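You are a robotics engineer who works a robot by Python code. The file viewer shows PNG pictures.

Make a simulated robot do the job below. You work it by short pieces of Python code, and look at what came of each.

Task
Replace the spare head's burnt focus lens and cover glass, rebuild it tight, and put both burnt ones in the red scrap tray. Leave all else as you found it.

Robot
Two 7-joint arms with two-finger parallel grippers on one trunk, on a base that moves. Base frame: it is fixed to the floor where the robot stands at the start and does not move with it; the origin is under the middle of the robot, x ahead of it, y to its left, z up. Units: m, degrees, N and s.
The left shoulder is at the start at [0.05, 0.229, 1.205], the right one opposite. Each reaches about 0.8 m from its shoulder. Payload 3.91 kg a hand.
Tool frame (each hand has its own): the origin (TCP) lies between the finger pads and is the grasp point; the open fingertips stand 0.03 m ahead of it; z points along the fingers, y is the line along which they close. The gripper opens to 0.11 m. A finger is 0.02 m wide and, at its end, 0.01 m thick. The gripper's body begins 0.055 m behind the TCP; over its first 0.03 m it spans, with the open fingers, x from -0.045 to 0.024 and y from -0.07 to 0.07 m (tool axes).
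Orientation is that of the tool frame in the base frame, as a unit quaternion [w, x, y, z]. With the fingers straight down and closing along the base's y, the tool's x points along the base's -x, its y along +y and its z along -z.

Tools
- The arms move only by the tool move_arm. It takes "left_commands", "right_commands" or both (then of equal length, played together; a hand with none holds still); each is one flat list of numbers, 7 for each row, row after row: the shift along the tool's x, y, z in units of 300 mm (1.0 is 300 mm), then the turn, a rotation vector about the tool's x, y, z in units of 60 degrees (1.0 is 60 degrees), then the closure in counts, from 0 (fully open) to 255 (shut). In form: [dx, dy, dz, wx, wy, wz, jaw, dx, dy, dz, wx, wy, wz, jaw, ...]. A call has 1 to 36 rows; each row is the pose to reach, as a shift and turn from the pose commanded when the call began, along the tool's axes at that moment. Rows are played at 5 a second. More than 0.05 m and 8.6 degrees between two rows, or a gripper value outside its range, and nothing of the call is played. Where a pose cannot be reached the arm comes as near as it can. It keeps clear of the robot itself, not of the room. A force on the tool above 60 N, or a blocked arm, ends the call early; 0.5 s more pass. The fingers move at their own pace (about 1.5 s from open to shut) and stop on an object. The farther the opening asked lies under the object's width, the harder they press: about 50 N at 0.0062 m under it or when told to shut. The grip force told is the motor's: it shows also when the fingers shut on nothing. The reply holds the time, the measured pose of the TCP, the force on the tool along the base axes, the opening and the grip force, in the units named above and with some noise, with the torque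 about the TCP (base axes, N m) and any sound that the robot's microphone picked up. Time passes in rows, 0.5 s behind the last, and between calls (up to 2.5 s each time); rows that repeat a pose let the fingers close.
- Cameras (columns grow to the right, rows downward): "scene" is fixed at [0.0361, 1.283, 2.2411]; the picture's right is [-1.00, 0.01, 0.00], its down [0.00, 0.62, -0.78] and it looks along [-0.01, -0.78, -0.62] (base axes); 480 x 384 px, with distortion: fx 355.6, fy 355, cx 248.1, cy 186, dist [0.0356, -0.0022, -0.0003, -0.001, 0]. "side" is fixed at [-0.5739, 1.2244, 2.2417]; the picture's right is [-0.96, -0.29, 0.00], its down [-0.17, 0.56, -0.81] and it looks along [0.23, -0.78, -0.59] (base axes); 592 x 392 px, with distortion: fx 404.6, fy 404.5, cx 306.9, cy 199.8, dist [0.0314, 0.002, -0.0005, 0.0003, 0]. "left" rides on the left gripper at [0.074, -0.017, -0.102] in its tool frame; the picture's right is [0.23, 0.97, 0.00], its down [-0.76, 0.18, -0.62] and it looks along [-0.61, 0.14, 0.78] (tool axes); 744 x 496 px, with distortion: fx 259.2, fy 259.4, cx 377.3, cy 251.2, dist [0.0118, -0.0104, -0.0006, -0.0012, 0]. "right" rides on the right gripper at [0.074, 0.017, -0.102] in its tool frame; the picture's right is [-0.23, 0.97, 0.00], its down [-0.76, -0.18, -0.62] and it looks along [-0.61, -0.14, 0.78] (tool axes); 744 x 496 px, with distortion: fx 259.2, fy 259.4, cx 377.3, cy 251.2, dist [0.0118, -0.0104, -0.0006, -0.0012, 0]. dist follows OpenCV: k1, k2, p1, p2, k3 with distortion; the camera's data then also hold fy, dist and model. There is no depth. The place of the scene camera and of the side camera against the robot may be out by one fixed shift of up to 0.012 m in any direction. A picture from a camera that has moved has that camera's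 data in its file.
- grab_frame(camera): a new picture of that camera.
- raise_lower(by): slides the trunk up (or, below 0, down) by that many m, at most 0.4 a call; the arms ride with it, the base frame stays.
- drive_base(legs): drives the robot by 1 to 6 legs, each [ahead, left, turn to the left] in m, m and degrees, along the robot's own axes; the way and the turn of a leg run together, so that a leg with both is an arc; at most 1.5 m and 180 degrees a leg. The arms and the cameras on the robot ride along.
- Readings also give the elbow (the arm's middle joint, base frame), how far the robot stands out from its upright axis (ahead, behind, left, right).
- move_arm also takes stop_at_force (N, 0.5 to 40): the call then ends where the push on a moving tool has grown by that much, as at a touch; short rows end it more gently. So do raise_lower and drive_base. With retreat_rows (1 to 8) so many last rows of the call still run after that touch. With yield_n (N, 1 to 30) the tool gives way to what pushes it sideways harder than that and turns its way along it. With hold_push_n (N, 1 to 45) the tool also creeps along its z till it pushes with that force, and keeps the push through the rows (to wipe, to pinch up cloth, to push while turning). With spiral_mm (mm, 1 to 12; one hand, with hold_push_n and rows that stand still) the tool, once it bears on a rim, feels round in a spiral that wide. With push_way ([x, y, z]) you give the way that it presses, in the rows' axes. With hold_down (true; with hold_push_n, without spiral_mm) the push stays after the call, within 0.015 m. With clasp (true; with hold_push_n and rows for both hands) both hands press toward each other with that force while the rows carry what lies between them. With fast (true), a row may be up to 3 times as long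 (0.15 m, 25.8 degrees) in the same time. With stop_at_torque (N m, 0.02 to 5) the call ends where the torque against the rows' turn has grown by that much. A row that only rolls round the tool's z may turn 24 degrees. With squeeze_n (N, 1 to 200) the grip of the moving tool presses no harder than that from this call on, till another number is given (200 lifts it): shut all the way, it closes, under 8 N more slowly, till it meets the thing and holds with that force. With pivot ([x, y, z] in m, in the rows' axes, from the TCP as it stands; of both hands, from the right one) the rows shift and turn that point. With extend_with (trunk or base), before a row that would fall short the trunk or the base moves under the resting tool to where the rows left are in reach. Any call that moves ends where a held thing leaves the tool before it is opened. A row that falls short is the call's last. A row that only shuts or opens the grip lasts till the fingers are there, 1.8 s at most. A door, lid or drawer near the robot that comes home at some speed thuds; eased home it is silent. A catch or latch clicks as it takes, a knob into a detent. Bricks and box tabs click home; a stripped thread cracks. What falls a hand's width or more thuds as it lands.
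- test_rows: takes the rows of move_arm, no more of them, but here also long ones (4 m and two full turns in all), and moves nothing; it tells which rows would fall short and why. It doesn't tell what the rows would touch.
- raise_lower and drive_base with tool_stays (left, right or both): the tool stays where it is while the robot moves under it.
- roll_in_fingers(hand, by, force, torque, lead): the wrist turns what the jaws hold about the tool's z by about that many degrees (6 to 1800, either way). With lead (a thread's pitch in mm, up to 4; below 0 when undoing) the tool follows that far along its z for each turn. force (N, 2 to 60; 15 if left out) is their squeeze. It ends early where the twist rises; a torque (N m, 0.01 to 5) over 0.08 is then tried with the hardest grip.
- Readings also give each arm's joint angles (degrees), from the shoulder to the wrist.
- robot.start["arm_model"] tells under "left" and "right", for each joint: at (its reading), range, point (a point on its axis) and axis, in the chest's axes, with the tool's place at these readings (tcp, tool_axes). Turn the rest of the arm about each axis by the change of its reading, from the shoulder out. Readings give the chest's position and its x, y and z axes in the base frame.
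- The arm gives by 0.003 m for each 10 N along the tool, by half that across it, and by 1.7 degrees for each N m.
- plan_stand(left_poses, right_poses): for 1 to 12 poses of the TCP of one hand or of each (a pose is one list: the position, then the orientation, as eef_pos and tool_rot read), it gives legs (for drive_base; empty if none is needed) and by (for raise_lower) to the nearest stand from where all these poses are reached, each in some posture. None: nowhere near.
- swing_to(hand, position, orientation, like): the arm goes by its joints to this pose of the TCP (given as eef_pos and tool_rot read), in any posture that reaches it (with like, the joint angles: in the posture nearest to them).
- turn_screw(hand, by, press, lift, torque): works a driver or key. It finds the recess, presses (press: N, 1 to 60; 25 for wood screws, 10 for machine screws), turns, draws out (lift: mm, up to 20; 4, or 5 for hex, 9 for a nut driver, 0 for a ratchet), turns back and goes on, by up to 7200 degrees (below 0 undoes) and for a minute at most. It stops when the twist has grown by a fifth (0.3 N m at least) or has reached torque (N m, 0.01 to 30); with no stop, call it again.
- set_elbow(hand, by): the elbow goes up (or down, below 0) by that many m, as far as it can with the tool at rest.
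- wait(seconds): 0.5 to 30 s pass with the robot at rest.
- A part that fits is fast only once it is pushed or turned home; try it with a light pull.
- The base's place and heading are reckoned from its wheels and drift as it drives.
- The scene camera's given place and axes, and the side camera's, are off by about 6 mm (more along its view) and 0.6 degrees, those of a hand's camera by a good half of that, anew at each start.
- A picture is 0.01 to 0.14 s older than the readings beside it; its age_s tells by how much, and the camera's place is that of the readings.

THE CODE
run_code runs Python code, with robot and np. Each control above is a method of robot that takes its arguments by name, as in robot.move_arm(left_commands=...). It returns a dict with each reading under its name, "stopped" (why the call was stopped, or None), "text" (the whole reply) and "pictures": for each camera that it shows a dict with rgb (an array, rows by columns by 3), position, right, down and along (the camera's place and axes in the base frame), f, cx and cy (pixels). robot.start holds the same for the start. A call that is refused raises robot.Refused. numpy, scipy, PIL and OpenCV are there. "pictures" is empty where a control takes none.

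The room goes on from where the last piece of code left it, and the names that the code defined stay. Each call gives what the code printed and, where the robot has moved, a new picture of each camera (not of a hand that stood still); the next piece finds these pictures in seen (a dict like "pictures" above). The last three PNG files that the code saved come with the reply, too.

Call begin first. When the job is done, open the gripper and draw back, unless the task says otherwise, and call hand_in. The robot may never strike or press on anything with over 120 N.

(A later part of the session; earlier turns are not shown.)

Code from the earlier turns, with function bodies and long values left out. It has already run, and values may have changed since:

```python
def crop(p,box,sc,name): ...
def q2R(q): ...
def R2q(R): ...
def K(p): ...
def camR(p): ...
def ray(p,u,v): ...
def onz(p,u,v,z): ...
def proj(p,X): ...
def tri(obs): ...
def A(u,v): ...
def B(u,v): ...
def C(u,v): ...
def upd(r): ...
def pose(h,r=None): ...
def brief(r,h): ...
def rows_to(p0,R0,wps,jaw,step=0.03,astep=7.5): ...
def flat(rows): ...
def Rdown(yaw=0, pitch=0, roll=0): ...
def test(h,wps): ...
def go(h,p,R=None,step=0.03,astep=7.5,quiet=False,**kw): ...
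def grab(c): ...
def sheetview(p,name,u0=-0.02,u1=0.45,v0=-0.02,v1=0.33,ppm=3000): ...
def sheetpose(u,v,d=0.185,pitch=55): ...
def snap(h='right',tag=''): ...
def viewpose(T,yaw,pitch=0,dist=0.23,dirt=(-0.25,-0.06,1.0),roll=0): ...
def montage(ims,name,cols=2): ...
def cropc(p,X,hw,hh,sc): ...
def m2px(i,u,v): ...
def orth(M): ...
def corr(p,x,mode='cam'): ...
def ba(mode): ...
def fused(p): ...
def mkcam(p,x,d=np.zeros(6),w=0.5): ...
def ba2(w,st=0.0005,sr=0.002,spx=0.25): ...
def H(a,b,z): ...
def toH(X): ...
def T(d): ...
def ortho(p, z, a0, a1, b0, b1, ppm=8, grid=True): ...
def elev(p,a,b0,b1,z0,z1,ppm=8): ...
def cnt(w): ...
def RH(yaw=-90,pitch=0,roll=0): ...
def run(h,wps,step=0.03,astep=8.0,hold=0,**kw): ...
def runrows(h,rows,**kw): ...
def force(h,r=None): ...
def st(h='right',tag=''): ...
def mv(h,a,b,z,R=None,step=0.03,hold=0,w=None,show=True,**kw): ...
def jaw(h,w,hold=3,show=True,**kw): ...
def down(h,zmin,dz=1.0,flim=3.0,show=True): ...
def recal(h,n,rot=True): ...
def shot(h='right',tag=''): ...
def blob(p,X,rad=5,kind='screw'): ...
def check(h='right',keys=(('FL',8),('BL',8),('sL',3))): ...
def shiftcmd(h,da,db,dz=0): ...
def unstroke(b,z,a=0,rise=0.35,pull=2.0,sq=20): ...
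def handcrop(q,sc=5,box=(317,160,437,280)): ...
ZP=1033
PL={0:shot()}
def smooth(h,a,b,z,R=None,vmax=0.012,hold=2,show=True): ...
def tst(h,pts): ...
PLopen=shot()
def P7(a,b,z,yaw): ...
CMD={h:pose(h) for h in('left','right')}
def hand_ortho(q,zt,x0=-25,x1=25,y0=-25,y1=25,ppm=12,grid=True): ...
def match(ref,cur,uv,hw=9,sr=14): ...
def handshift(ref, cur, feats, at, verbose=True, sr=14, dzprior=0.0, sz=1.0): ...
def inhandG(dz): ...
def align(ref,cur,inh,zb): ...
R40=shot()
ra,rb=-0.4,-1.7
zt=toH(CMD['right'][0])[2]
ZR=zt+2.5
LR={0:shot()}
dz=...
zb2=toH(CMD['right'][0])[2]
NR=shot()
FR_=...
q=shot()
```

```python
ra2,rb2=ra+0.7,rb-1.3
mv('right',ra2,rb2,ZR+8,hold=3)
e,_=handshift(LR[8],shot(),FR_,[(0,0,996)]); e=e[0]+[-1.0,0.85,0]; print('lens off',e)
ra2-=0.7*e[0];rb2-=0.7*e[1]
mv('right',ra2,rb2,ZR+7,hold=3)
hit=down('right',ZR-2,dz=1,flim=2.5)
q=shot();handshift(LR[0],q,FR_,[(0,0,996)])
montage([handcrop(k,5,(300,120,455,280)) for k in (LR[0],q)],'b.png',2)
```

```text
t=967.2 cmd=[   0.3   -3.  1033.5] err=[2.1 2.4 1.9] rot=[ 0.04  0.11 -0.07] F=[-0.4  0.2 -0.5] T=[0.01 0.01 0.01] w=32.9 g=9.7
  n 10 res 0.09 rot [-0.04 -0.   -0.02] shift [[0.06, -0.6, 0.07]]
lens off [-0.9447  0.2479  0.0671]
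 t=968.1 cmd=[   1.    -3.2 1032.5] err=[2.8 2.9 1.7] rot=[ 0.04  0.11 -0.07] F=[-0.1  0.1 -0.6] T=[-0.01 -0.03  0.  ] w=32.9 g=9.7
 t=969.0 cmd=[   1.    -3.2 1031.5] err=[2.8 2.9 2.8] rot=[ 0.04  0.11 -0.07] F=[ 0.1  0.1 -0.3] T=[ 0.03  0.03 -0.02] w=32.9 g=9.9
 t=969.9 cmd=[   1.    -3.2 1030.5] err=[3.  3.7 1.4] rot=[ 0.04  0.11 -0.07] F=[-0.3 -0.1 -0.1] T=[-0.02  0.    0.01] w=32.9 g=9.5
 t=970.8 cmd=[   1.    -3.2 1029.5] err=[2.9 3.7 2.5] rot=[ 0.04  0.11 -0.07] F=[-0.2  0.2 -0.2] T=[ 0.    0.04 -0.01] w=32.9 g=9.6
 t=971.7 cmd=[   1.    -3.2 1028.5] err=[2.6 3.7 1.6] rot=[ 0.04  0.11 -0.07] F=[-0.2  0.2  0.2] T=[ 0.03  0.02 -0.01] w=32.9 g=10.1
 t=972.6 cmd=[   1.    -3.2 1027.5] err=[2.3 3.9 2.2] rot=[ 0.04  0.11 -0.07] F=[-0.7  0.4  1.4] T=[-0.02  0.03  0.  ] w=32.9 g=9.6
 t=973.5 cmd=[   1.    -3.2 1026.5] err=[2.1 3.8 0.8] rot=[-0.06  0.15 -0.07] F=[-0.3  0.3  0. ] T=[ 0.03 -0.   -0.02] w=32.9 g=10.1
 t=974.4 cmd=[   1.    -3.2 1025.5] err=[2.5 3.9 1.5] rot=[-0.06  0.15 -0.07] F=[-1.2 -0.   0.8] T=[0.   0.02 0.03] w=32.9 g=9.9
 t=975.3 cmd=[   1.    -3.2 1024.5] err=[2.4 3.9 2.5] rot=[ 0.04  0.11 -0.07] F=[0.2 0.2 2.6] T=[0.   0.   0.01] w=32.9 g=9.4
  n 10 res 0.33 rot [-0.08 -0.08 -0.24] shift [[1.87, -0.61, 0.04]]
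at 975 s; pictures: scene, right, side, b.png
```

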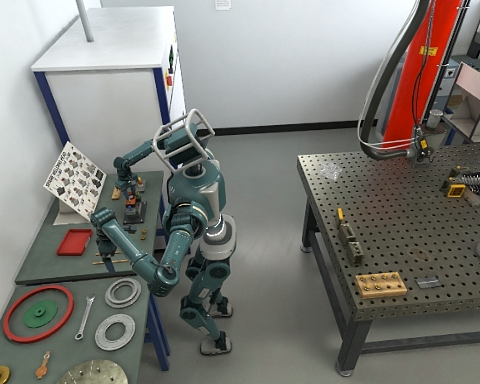

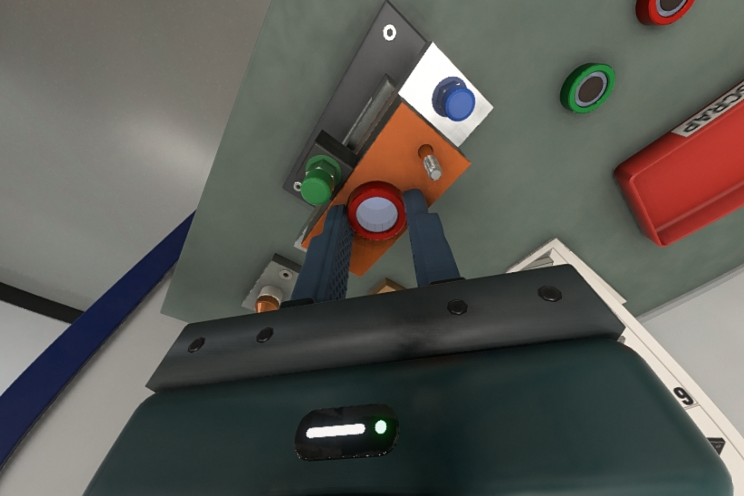

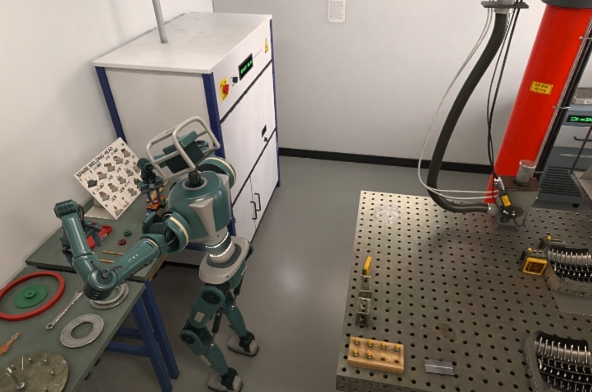

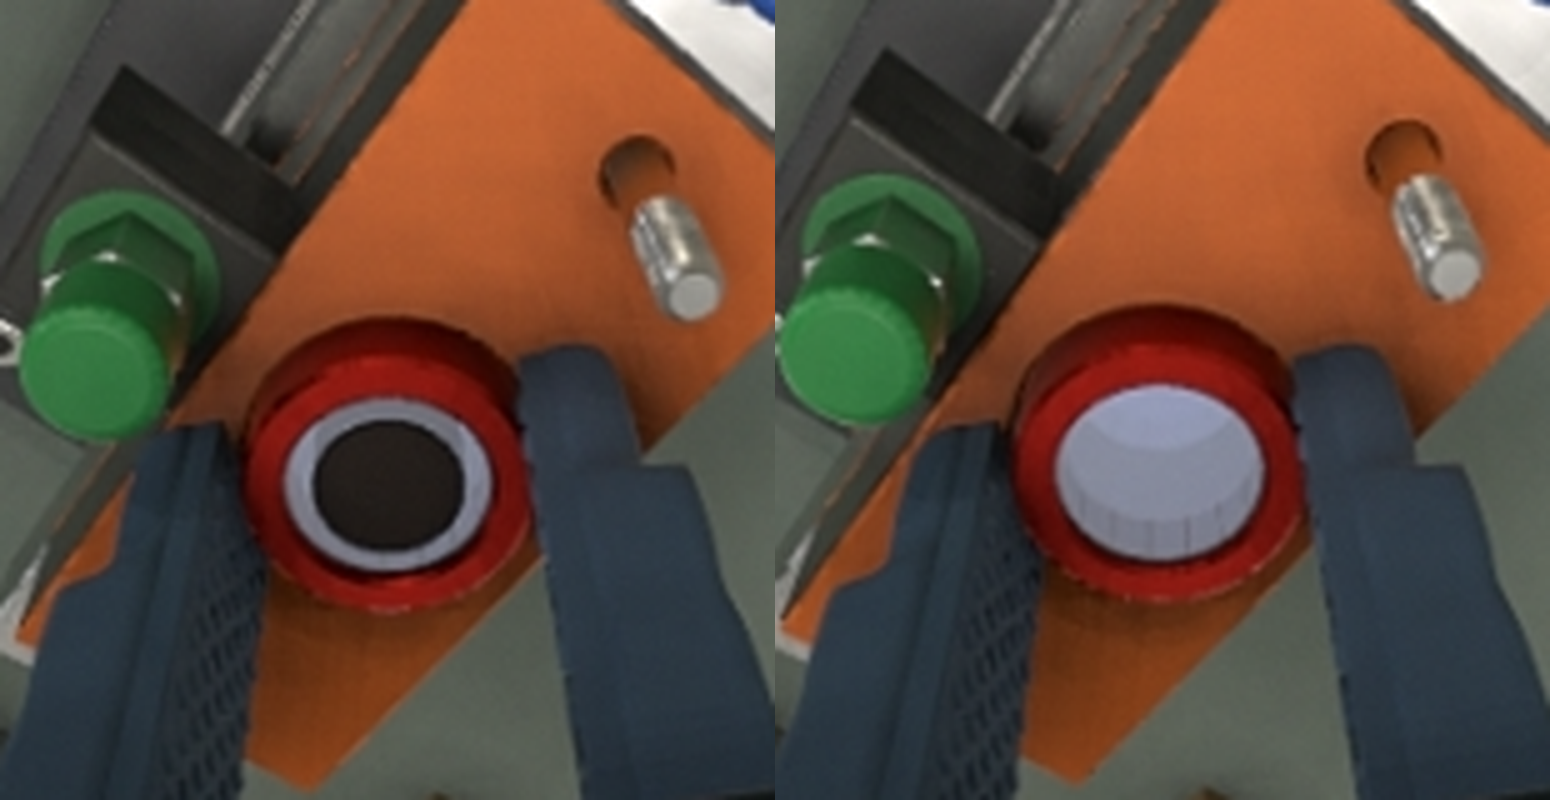

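```python
mv('right',ra2,rb2,1025.2,hold=1)
jaw('right',37);jaw('right',42)
mv('right',0,-1,1040,step=0.004,hold=3); n2=shot()
handshift(R40,n2,FR_,[(0,0,996)])
montage([ortho(k,999.5,-30,30,-45,55,8.5) for k in (R40,n2)],'a.png',2)
mv('right',0,-1,1090,step=0.012)
mv('right',0,-204,1090,RH(-90),w=62)
mv('right',-0.5,-203.5,985,step=0.02)
mv('right',-0.5,-203.5,935,step=0.008,hold=2); q=shot()
montage([hand_ortho(PLopen,20,-45,45,-35,35,9),hand_ortho(q,935-893.5,-45,45,-35,35,9)],'b.png',2)
```

```text
t=975.8 cmd=[   1.    -3.2 1025.2] err=[2.4 3.8 1.8] rot=[-0.06  0.15 -0.07] F=[ 0.4 -0.   0.1] T=[-0.01 -0.01 -0.02] w=32.9 g=9.4
jaw t=977.0 cmd=[   1.    -3.2 1025.2] err=[2.4 3.8 1.8] rot=[ 0.04  0.11 -0.07] F=[0.1 0.1 0. ] T=[-0.01 -0.01  0.  ] w=36.8 g=0.1
jaw t=978.2 cmd=[   1.    -3.2 1025.2] err=[2.4 3.8 1.8] rot=[ 0.04  0.11 -0.07] F=[-0.   0.1  0.3] T=[-0.01  0.02  0.01] w=41.9 g=0.1
 t=979.7 cmd=[   0.   -1. 1040.] err=[2.  2.1 1.6] rot=[ 0.04  0.11 -0.07] F=[-0.3  0.  -0.2] T=[ 0.02 -0.02  0.04] w=41.9 g=0.0
  n 10 res 0.29 rot [-0.07  0.   -0.04] shift [[-0.28, -0.77, -0.26]]
 t=981.1 cmd=[   0.   -1. 1090.] err=[1.1 2.7 2.2] rot=[-0.06  0.15 -0.07] F=[ 0.3  1.3 -0.1] T=[-0.01 -0.01 -0.02] w=41.9 g=0.1
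 t=982.9 cmd=[  -0. -204. 1090.] err=[1.8 2.7 3.4] rot=[ 0.16 -0.01  0.03] F=[-0.9  0.2 -0.2] T=[-0.   -0.01  0.  ] w=61.8 g=0.1
 t=984.5 cmd=[  -0.5 -203.5  985. ] err=[1.7 4.  2.3] rot=[-0.16  0.01  0.11] F=[-0.2  0.5 -0.3] T=[0.   0.01 0.02] w=61.8 g=0.0
 t=986.4 cmd=[  -0.5 -203.5  935. ] err=[3.8 2.5 0.4] rot=[-0.16  0.01  0.11] F=[-0.3 -0.2 -0.2] T=[ 0.01 -0.01  0.01] w=61.8 g=0.1
at 986 s; pictures: scene, right, side, a.png, b.png
```

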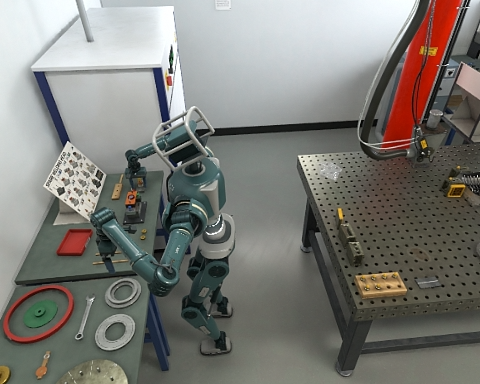

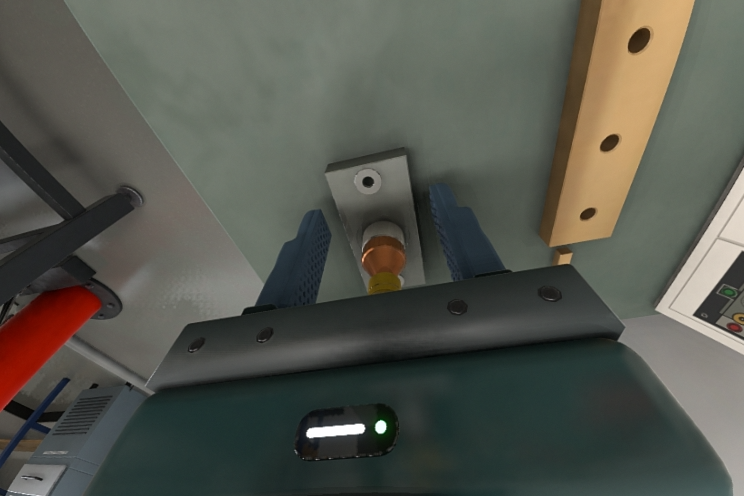

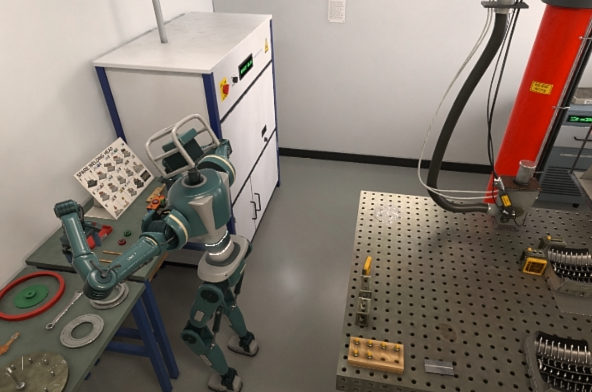

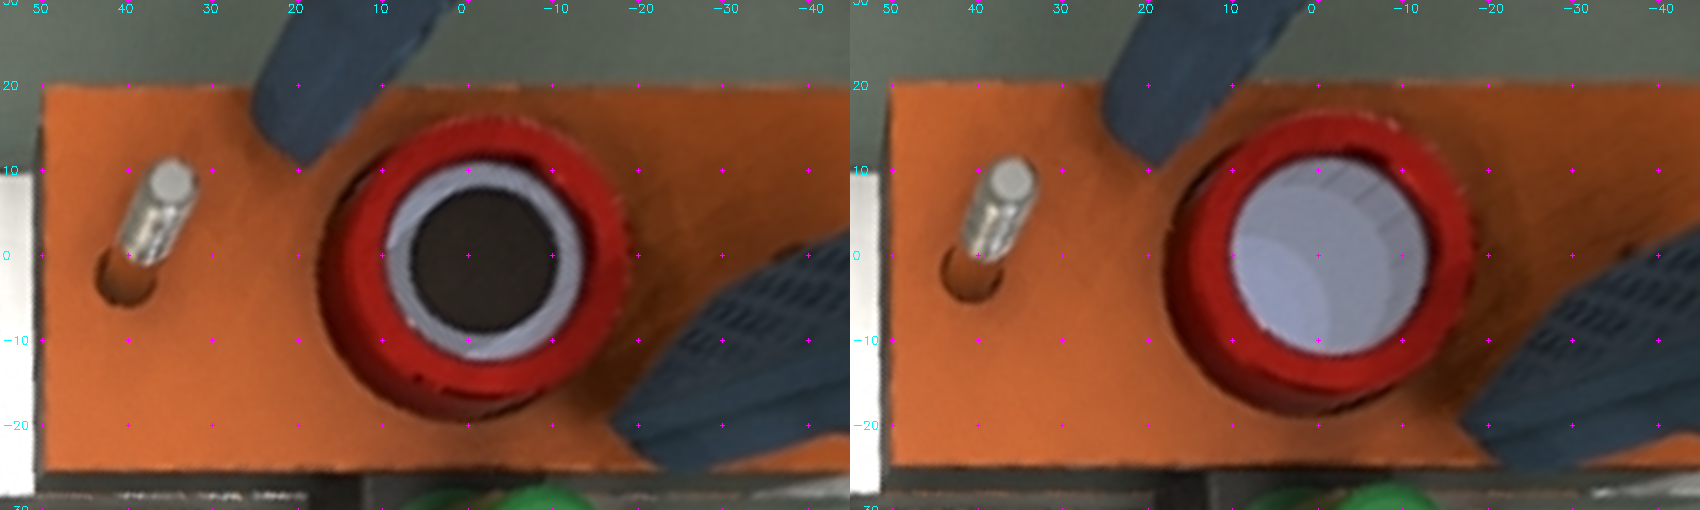

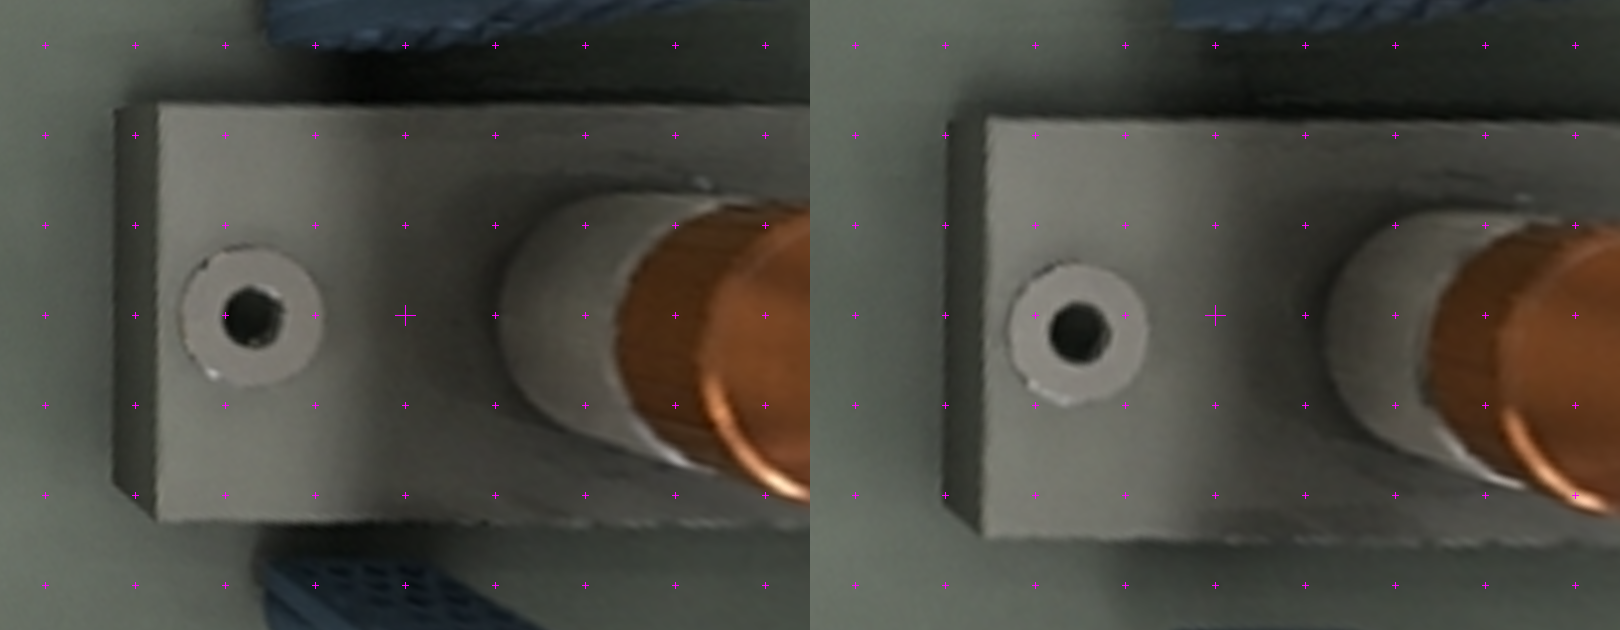

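```python
pa,pb=-2.2,-205.2
mv('right',pa,pb,922,step=0.005,hold=1)
mv('right',pa,pb,913,step=0.003,hold=2)
FP=[(0,-188,897,14),(23.4,-177.8,895,7),(-22.8,-177.8,895,7),(0,-217,912,10),(133,-200,893,14),(133,-245,893,12)]
q=shot();e,x_=handshift(PLopen,q,FP,[(0,-205,890),(0,-188,890),(0,-270,890)])
montage([hand_ortho(PLopen,20,-45,45,-35,35,9),hand_ortho(q,20,-45,45,-35,35,9)],'b.png',2)
```

```text
t=987.5 cmd=[  -2.2 -205.2  922. ] err=[1.3 2.4 1. ] rot=[-0.16  0.01  0.11] F=[1.4 0.5 0. ] T=[ 0.02 -0.04  0.02] w=61.8 g=0.0
 t=988.8 cmd=[  -2.2 -205.2  913. ] err=[2.2 3.  0.3] rot=[-0.16  0.01  0.11] F=[ 0.1 -0.1  0.2] T=[-0.01  0.   -0.01] w=61.8 g=0.1
  n 6 res 0.26 rot [-0.11  0.06  0.33] shift [[-0.67, 0.27, -1.61], [-0.77, 0.27, -1.64], [-0.3, 0.27, -1.48]]
at 989 s; pictures: scene, right, side, b.png
```

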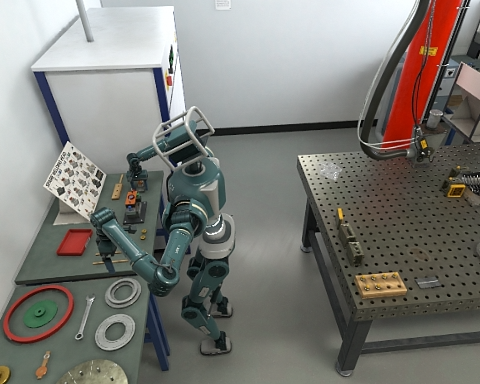

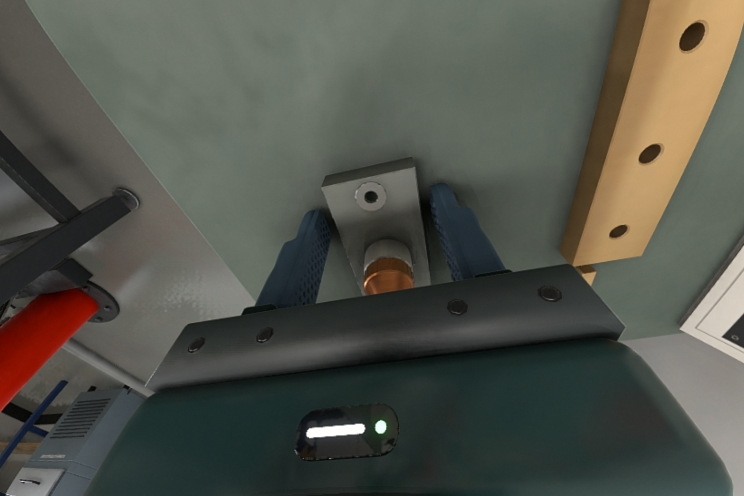

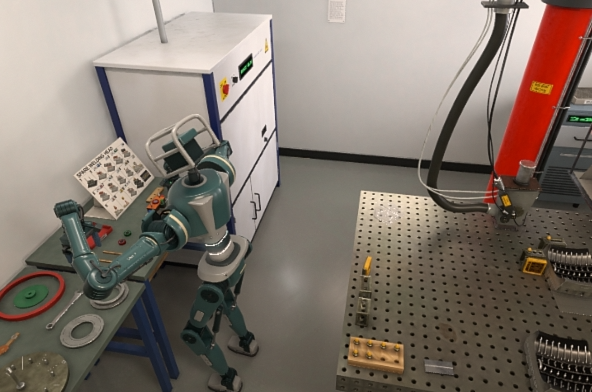

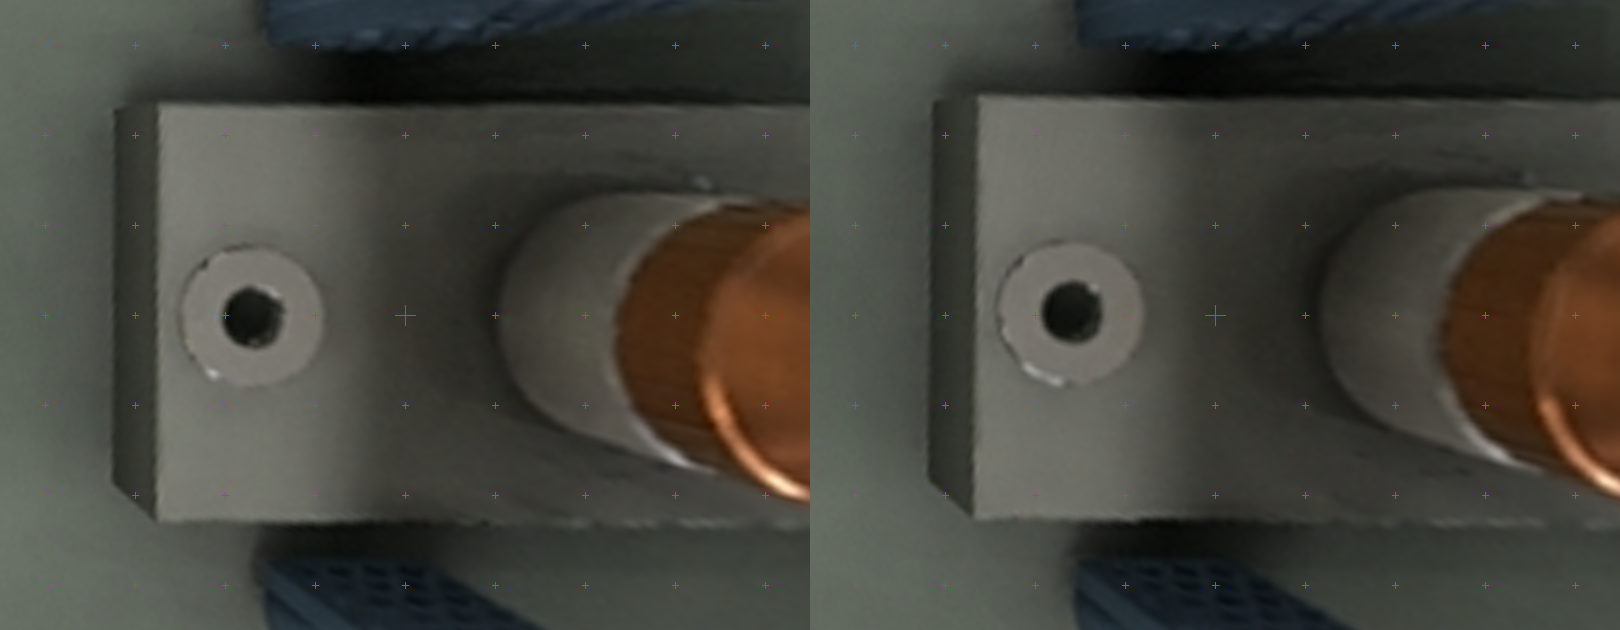

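```python
pa,pb=-1.7,-205.4
mv('right',pa,pb,915,RH(-90.3),hold=2)
e,x_=handshift(PLopen,shot(),FP,[(0,-205,890)])
jaw('right',0,hold=4,squeeze_n=50)
smooth('right',pa,pb,935,vmax=0.005)
smooth('right',pa,pb,1105,vmax=0.015)
smooth('right',-0.5,24,1105,RH(-90.1),vmax=0.013)
smooth('right',-0.5,24,ZP+40-2.5,vmax=0.006)
def inhandP(dz): return [(0,41.4,1011+dz,14),(23.1,50.3,1009+dz,7),(-22.6,50.3,1009+dz,7),(0,12,1028+dz,10)]
q=shot();e=align(PL[40],q,inhandP(40),1026)
montage([handcrop(k,4,(280,40,480,300)) for k in (PL[40],q)],'a.png',2)
```

```text
t=989.5 cmd=[  -1.7 -205.4  915. ] err=[2.  2.1 0.1] rot=[-0.24  0.09 -0.08] F=[0.  0.2 0.4] T=[-0.01  0.   -0.01] w=61.8 g=0.0
  n 6 res 0.16 rot [-0.05 -0.   -0.16] shift [[0.69, -0.61, 1.09]]
jaw t=991.1 cmd=[  -1.7 -205.4  915. ] err=[2.  2.2 0.1] rot=[-0.24  0.09 -0.08] F=[-0.1  0.1  0. ] T=[ 0.13 -0.09  0.05] w=47.9 g=49.9
 t=993.0 cmd=[  -1.7 -205.4  935. ] err=[2.5 1.3 0.4] rot=[ 0.08 -0.09 -0.08] F=[ 0.1 -0.1 -2.8] T=[ 0.09  0.02 -0.04] w=47.9 g=50.1
 t=997.1 cmd=[  -1.7 -205.4 1105. ] err=[ 2.6  2.1 -0.1] rot=[ 0.08 -0.09 -0.08] F=[-0.1 -0.1 -3.3] T=[0.08 0.02 0.  ] w=47.9 g=50.0
 t=1003.2 cmd=[  -0.5   24.  1105. ] err=[2.4 1.2 0.7] rot=[ 0.08 -0.09 -0.28] F=[-0.3 -0.1 -3. ] T=[ 0.05 -0.01  0.  ] w=47.9 g=50.2
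 t=1005.7 cmd=[  -0.5   24.  1070.5] err=[2.3 3.3 1.5] rot=[ 0.09  0.08 -0.28] F=[ 0.2  0.2 -2.5] T=[ 0.1  -0.01  0.02] w=47.9 g=49.6
  n 6 res 0.07 rot [-0.03  0.04 -0.61] shift [[0.6, 1.49, 0.16], [-0.28, 1.5, 0.2]]
  n 4 res 0.25 rot [0.02 0.04 0.1 ] shift [[-0.04, -0.45, 1.43], [0.1, -0.45, 1.4]]
part off (a,b,z) at left, right hole: [[0.64, 1.94, -1.27], [-0.38, 1.95, -1.2]]
at 1006 s; pictures: scene, right, side, a.png
```

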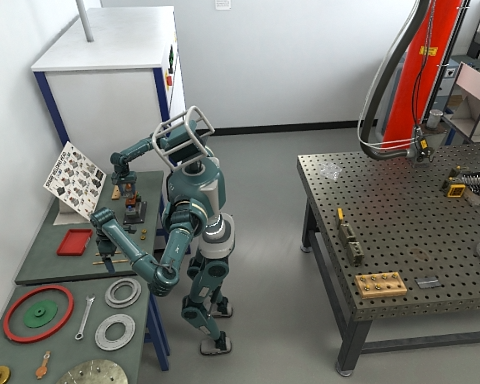

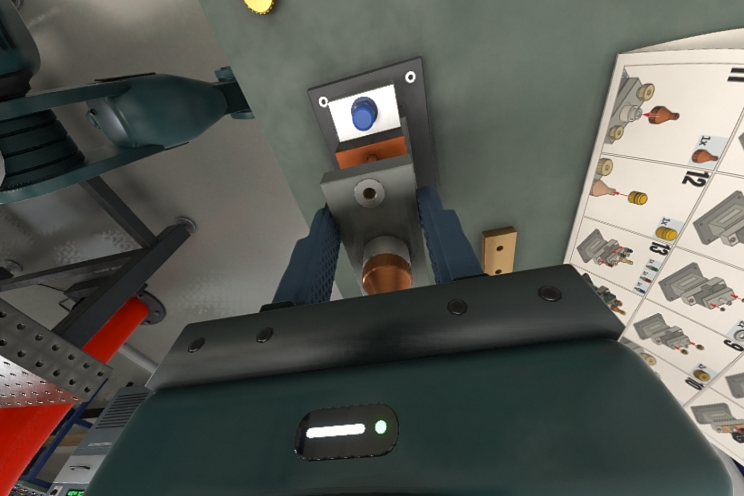

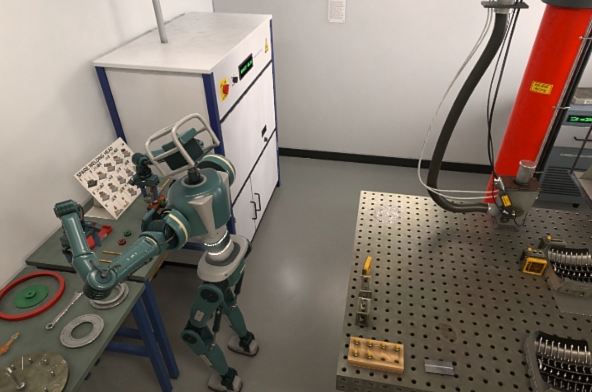

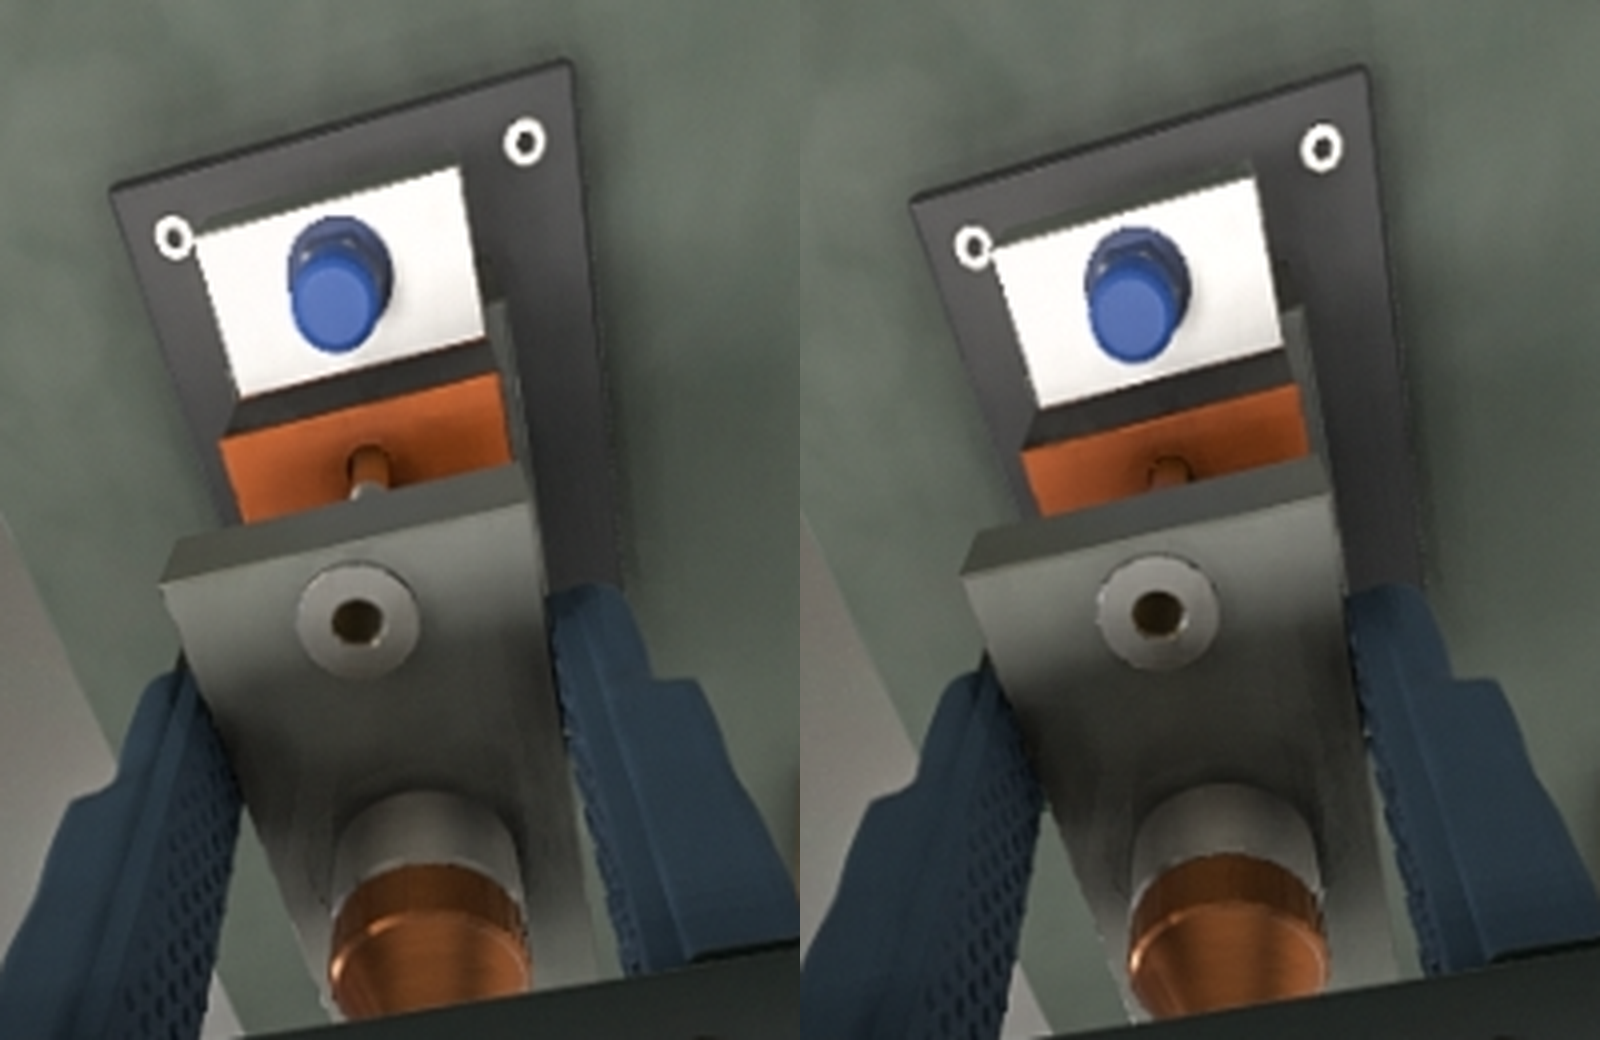

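```python
ca,cb=-0.5,22.2
mv('right',ca,cb,ZP+36-1.2,RH(-89.75),hold=2)
e=align(PL[36],shot(),inhandP(36),1026).mean(0)
ca-=e[0]*0.8;cb-=e[1]*0.8
mv('right',ca,cb,ZP+33-1.2,hold=3)
e=align(PL[33],shot(),inhandP(33),1026).mean(0)
```

```text
t=1006.4 cmd=[  -0.5   22.2 1067.8] err=[0.9 3.2 2.2] rot=[ 0.26  0.23 -0.06] F=[ 0.2 -0.1 -3. ] T=[ 0.08  0.03 -0.01] w=47.9 g=49.9
  n 6 res 0.04 rot [ 0.05  0.08 -0.22] shift [[-0.29, -0.72, 1.03], [-0.6, -0.72, 0.96]]
  n 4 res 0.28 rot [0.   0.05 0.21] shift [[-0.14, -0.6, 1.09], [0.16, -0.6, 1.08]]
part off (a,b,z) at left, right hole: [[-0.14, -0.12, -0.06], [-0.76, -0.12, -0.13]]
 t=1007.3 cmd=[  -0.1   22.3 1064.8] err=[1.4 1.7 1.3] rot=[ 0.26  0.23 -0.06] F=[ 0.1  0.5 -3. ] T=[ 0.08  0.01 -0.01] w=47.9 g=49.8
  n 6 res 0.07 rot [ 0.02  0.09 -0.17] shift [[0.0, -0.81, 0.94], [-0.24, -0.81, 0.9]]
  n 4 res 0.22 rot [0.02 0.04 0.12] shift [[-0.07, -0.48, 1.34], [0.1, -0.48, 1.31]]
part off (a,b,z) at left, right hole: [[0.07, -0.33, -0.4], [-0.34, -0.33, -0.41]]
at 1007 s; pictures: scene, right, side
```

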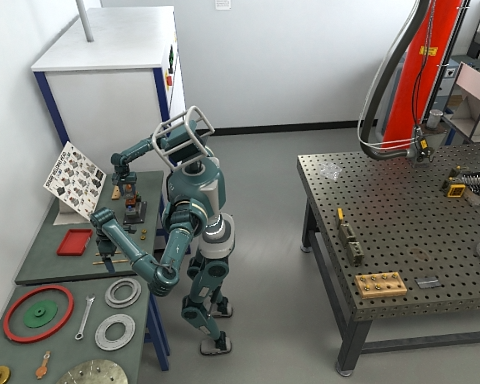

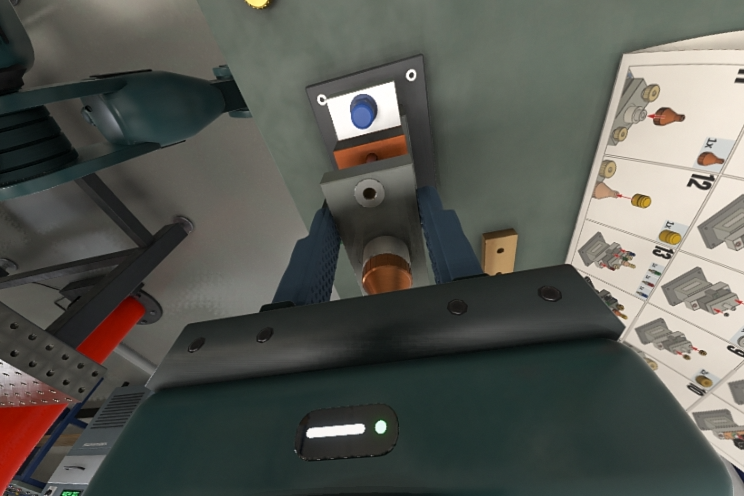

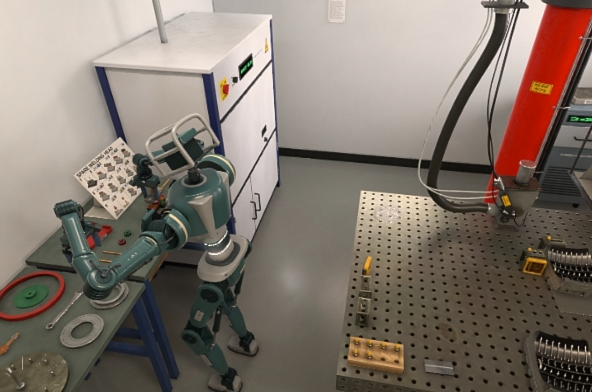

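```python
cb+=0.2
ims=[]
for dz in (31,30,29,28,27,26,24,21,18,16,15,14,13,12,11,10,8):
    mv('right',ca,cb,ZP+dz-1.2,hold=3,step=0.002)
    if dz in(15,12,8): ims.append(handcrop(shot(),6,(320,140,420,240)))
    if force('right')[2]>0: break
if ims: montage(ims,'a.png',3)
```

```text
t=1008.4 cmd=[  -0.1   22.5 1062.8] err=[2.9 2.2 2.4] rot=[ 0.26  0.23 -0.06] F=[ 0.3  0.1 -3.1] T=[0.05 0.   0.  ] w=47.9 g=50.1
 t=1009.3 cmd=[  -0.1   22.5 1061.8] err=[2.1 2.7 1.1] rot=[ 0.26  0.23 -0.06] F=[ 0.3  0.1 -3. ] T=[ 0.07 -0.02  0.02] w=47.9 g=50.3
 t=1010.2 cmd=[  -0.1   22.5 1060.8] err=[2.4 2.3 1.7] rot=[ 0.26  0.23 -0.06] F=[ 0.  -0.1 -2.9] T=[ 0.06 -0.03 -0.02] w=47.9 g=49.5
 t=1011.1 cmd=[  -0.1   22.5 1059.8] err=[2.7 3.4 1. ] rot=[ 0.26  0.23 -0.06] F=[-0.1 -0.2 -2.5] T=[ 0.05  0.   -0.01] w=47.9 g=50.3
 t=1012.0 cmd=[  -0.1   22.5 1058.8] err=[3.2 2.6 1. ] rot=[ 0.26  0.23 -0.06] F=[-0.8  0.3 -1.7] T=[0.09 0.05 0.01] w=47.9 g=50.5
 t=1012.9 cmd=[  -0.1   22.5 1057.8] err=[2.8 1.6 1.4] rot=[ 0.09  0.24 -0.06] F=[-2.8  0.1 -2.1] T=[0.08 0.1  0.05] w=47.9 g=50.3
 t=1014.0 cmd=[  -0.1   22.5 1055.8] err=[3.6 3.  1.6] rot=[ 0.17  0.15 -0.06] F=[-0.7  0.3 -3.1] T=[ 0.11 -0.    0.01] w=47.9 g=50.1
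 t=1015.1 cmd=[  -0.1   22.5 1052.8] err=[1.6 1.1 0.7] rot=[ 0.17  0.15 -0.06] F=[-0.4  0.1 -3. ] T=[0.03 0.01 0.02] w=47.9 g=50.3
 t=1016.2 cmd=[  -0.1   22.5 1049.8] err=[2.2 2.7 2.7] rot=[ 0.17  0.15 -0.06] F=[-0.2  0.  -2.8] T=[ 0.08  0.04 -0.03] w=47.9 g=50.0
 t=1017.1 cmd=[  -0.1   22.5 1047.8] err=[3.4 3.1 0.9] rot=[ 0.17  0.15 -0.06] F=[-0.5 -0.1 -2.5] T=[ 0.07  0.05 -0.01] w=47.9 g=49.2
 t=1018.0 cmd=[  -0.1   22.5 1046.8] err=[3.4 2.  1.1] rot=[ 0.17  0.15 -0.06] F=[-0.4  0.1 -2.9] T=[0.08 0.01 0.01] w=47.9 g=50.1
 t=1018.9 cmd=[  -0.1   22.5 1045.8] err=[3.2 2.6 1.6] rot=[ 0.17  0.15 -0.06] F=[-0.5  0.  -2.5] T=[ 0.07  0.02 -0.02] w=47.9 g=50.4
 t=1019.8 cmd=[  -0.1   22.5 1044.8] err=[2.7 2.  2.5] rot=[ 0.17  0.15 -0.06] F=[-0.3 -0.1 -2.9] T=[0.09 0.01 0.06] w=47.9 g=49.4
 t=1020.7 cmd=[  -0.1   22.5 1043.8] err=[1.9 3.2 1.1] rot=[ 0.17  0.15 -0.06] F=[-0.6  0.4 -3.5] T=[ 0.05  0.02 -0.02] w=47.9 g=50.0
 t=1021.6 cmd=[  -0.1   22.5 1042.8] err=[1.4 0.7 1.8] rot=[ 0.26  0.23 -0.06] F=[-0.6  1.1 -2.7] T=[0.12 0.03 0.02] w=47.9 g=50.2
 t=1022.5 cmd=[  -0.1   22.5 1041.8] err=[1.7 3.7 1.5] rot=[ 0.26  0.23 -0.06] F=[-2.2  1.  -2.2] T=[0.13 0.04 0.05] w=47.9 g=50.2
 t=1023.6 cmd=[  -0.1   22.5 1039.8] err=[2.3 2.3 1.9] rot=[ 0.17  0.15 -0.06] F=[-0.8  0.  -2.6] T=[ 0.11 -0.    0.03] w=47.9 g=50.0
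at 1024 s; pictures: scene, right, side, a.png
```

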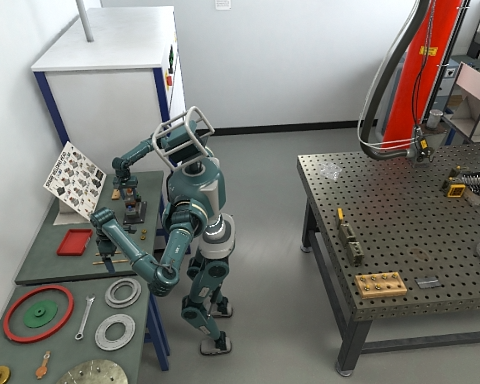

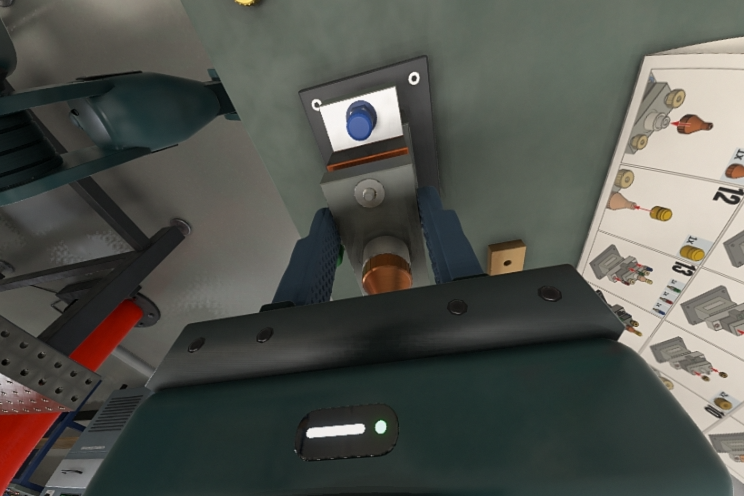

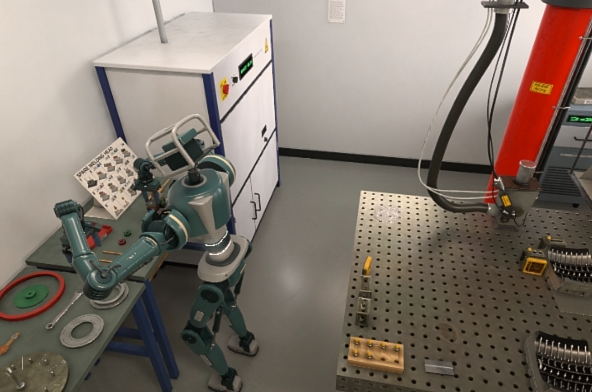

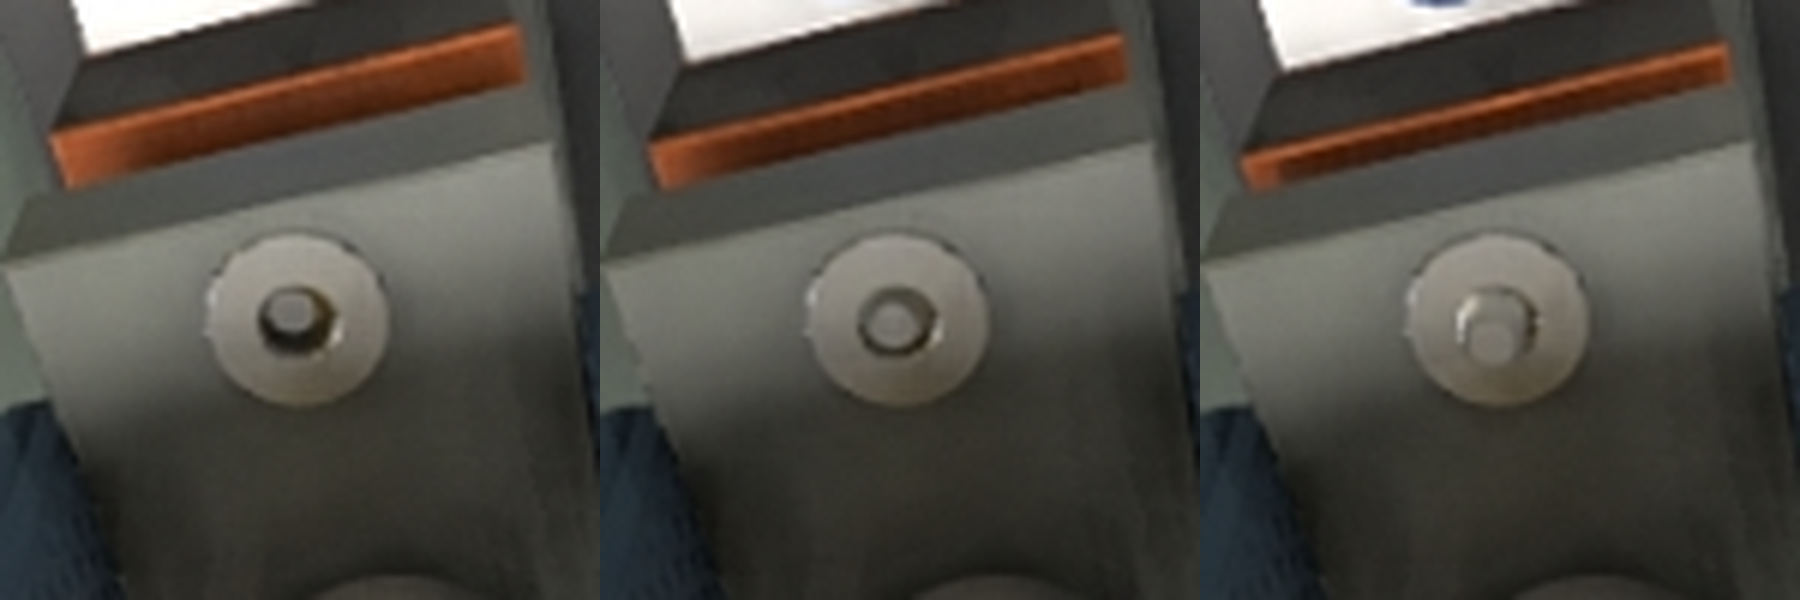

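```python
for dz in (6,5,4,3,2,1,0,-1,-2,-3,-4):
    mv('right',ca-0.2,cb,ZP+dz-1.2,hold=3,step=0.002)
    if force('right')[2]>1.5: break
q=shot();e=align(PL[0],q,inhandP(0),996)
montage([handcrop(k,4,(290,90,470,300)) for k in (PL[0],q)],'a.png',2)
```

```text
t=1024.7 cmd=[  -0.3   22.5 1037.8] err=[3.2 3.2 0.8] rot=[ 0.17  0.15 -0.06] F=[ 0.  -1.2 -2.7] T=[ 0.03  0.01 -0.02] w=47.9 g=49.6
 t=1025.6 cmd=[  -0.3   22.5 1036.8] err=[3.2 3.2 1.8] rot=[ 0.17  0.15 -0.06] F=[-0.4 -0.2 -3.1] T=[ 0.04  0.02 -0.01] w=47.9 g=50.1
 t=1026.5 cmd=[  -0.3   22.5 1035.8] err=[2.1 3.8 0.8] rot=[ 0.17  0.15 -0.06] F=[-0.3 -0.6 -2.7] T=[0.06 0.   0.02] w=47.9 g=49.7
 t=1027.4 cmd=[  -0.3   22.5 1034.8] err=[1.8 2.7 1.7] rot=[ 0.17  0.15 -0.06] F=[-0.1 -0.3 -3.1] T=[ 0.08  0.02 -0.01] w=47.9 g=50.1
 t=1028.3 cmd=[  -0.3   22.5 1033.8] err=[2.7 2.7 0.5] rot=[ 0.17  0.15 -0.06] F=[-0.1 -0.3 -2.6] T=[ 0.08  0.03 -0.03] w=47.9 g=49.5
 t=1029.2 cmd=[  -0.3   22.5 1032.8] err=[3.1 2.4 0.5] rot=[ 0.17  0.15 -0.06] F=[-0.   0.2 -2.6] T=[0.06 0.02 0.01] w=47.9 g=49.9
 t=1030.1 cmd=[  -0.3   22.5 1031.8] err=[2.7 3.  1.4] rot=[ 0.17  0.15 -0.06] F=[-0.4 -0.1 -2.6] T=[0.08 0.01 0.01] w=47.9 g=50.0
 t=1031.0 cmd=[  -0.3   22.5 1030.8] err=[2.4 3.3 1.7] rot=[ 0.08 -0.09 -0.14] F=[-0.4 -0.4 -1.8] T=[-0.03 -0.04 -0.01] w=47.9 g=49.9
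 t=1031.9 cmd=[  -0.3   22.5 1029.8] err=[2.4 3.3 2.7] rot=[ 0.08 -0.09 -0.14] F=[-0.4  0.2 -0.2] T=[-0.14 -0.   -0.05] w=47.9 g=50.5
 t=1032.8 cmd=[  -0.3   22.5 1028.8] err=[2.4 3.3 3.6] rot=[-0.09 -0.08 -0.06] F=[-0.3 -0.4  4. ] T=[-0.13  0.01  0.02] w=47.9 g=50.2
  n 6 res 0.05 rot [-0.1  -0.02 -0.03] shift [[0.38, -0.8, 0.74], [0.34, -0.8, 0.88]]
  n 4 res 0.42 rot [0.03 0.1  0.2 ] shift [[0.2, -0.46, 1.5], [0.49, -0.46, 1.46]]
part off (a,b,z) at left, right hole: [[0.18, -0.35, -0.77], [-0.15, -0.35, -0.57]]
at 1033 s; pictures: scene, right, side, a.png
```

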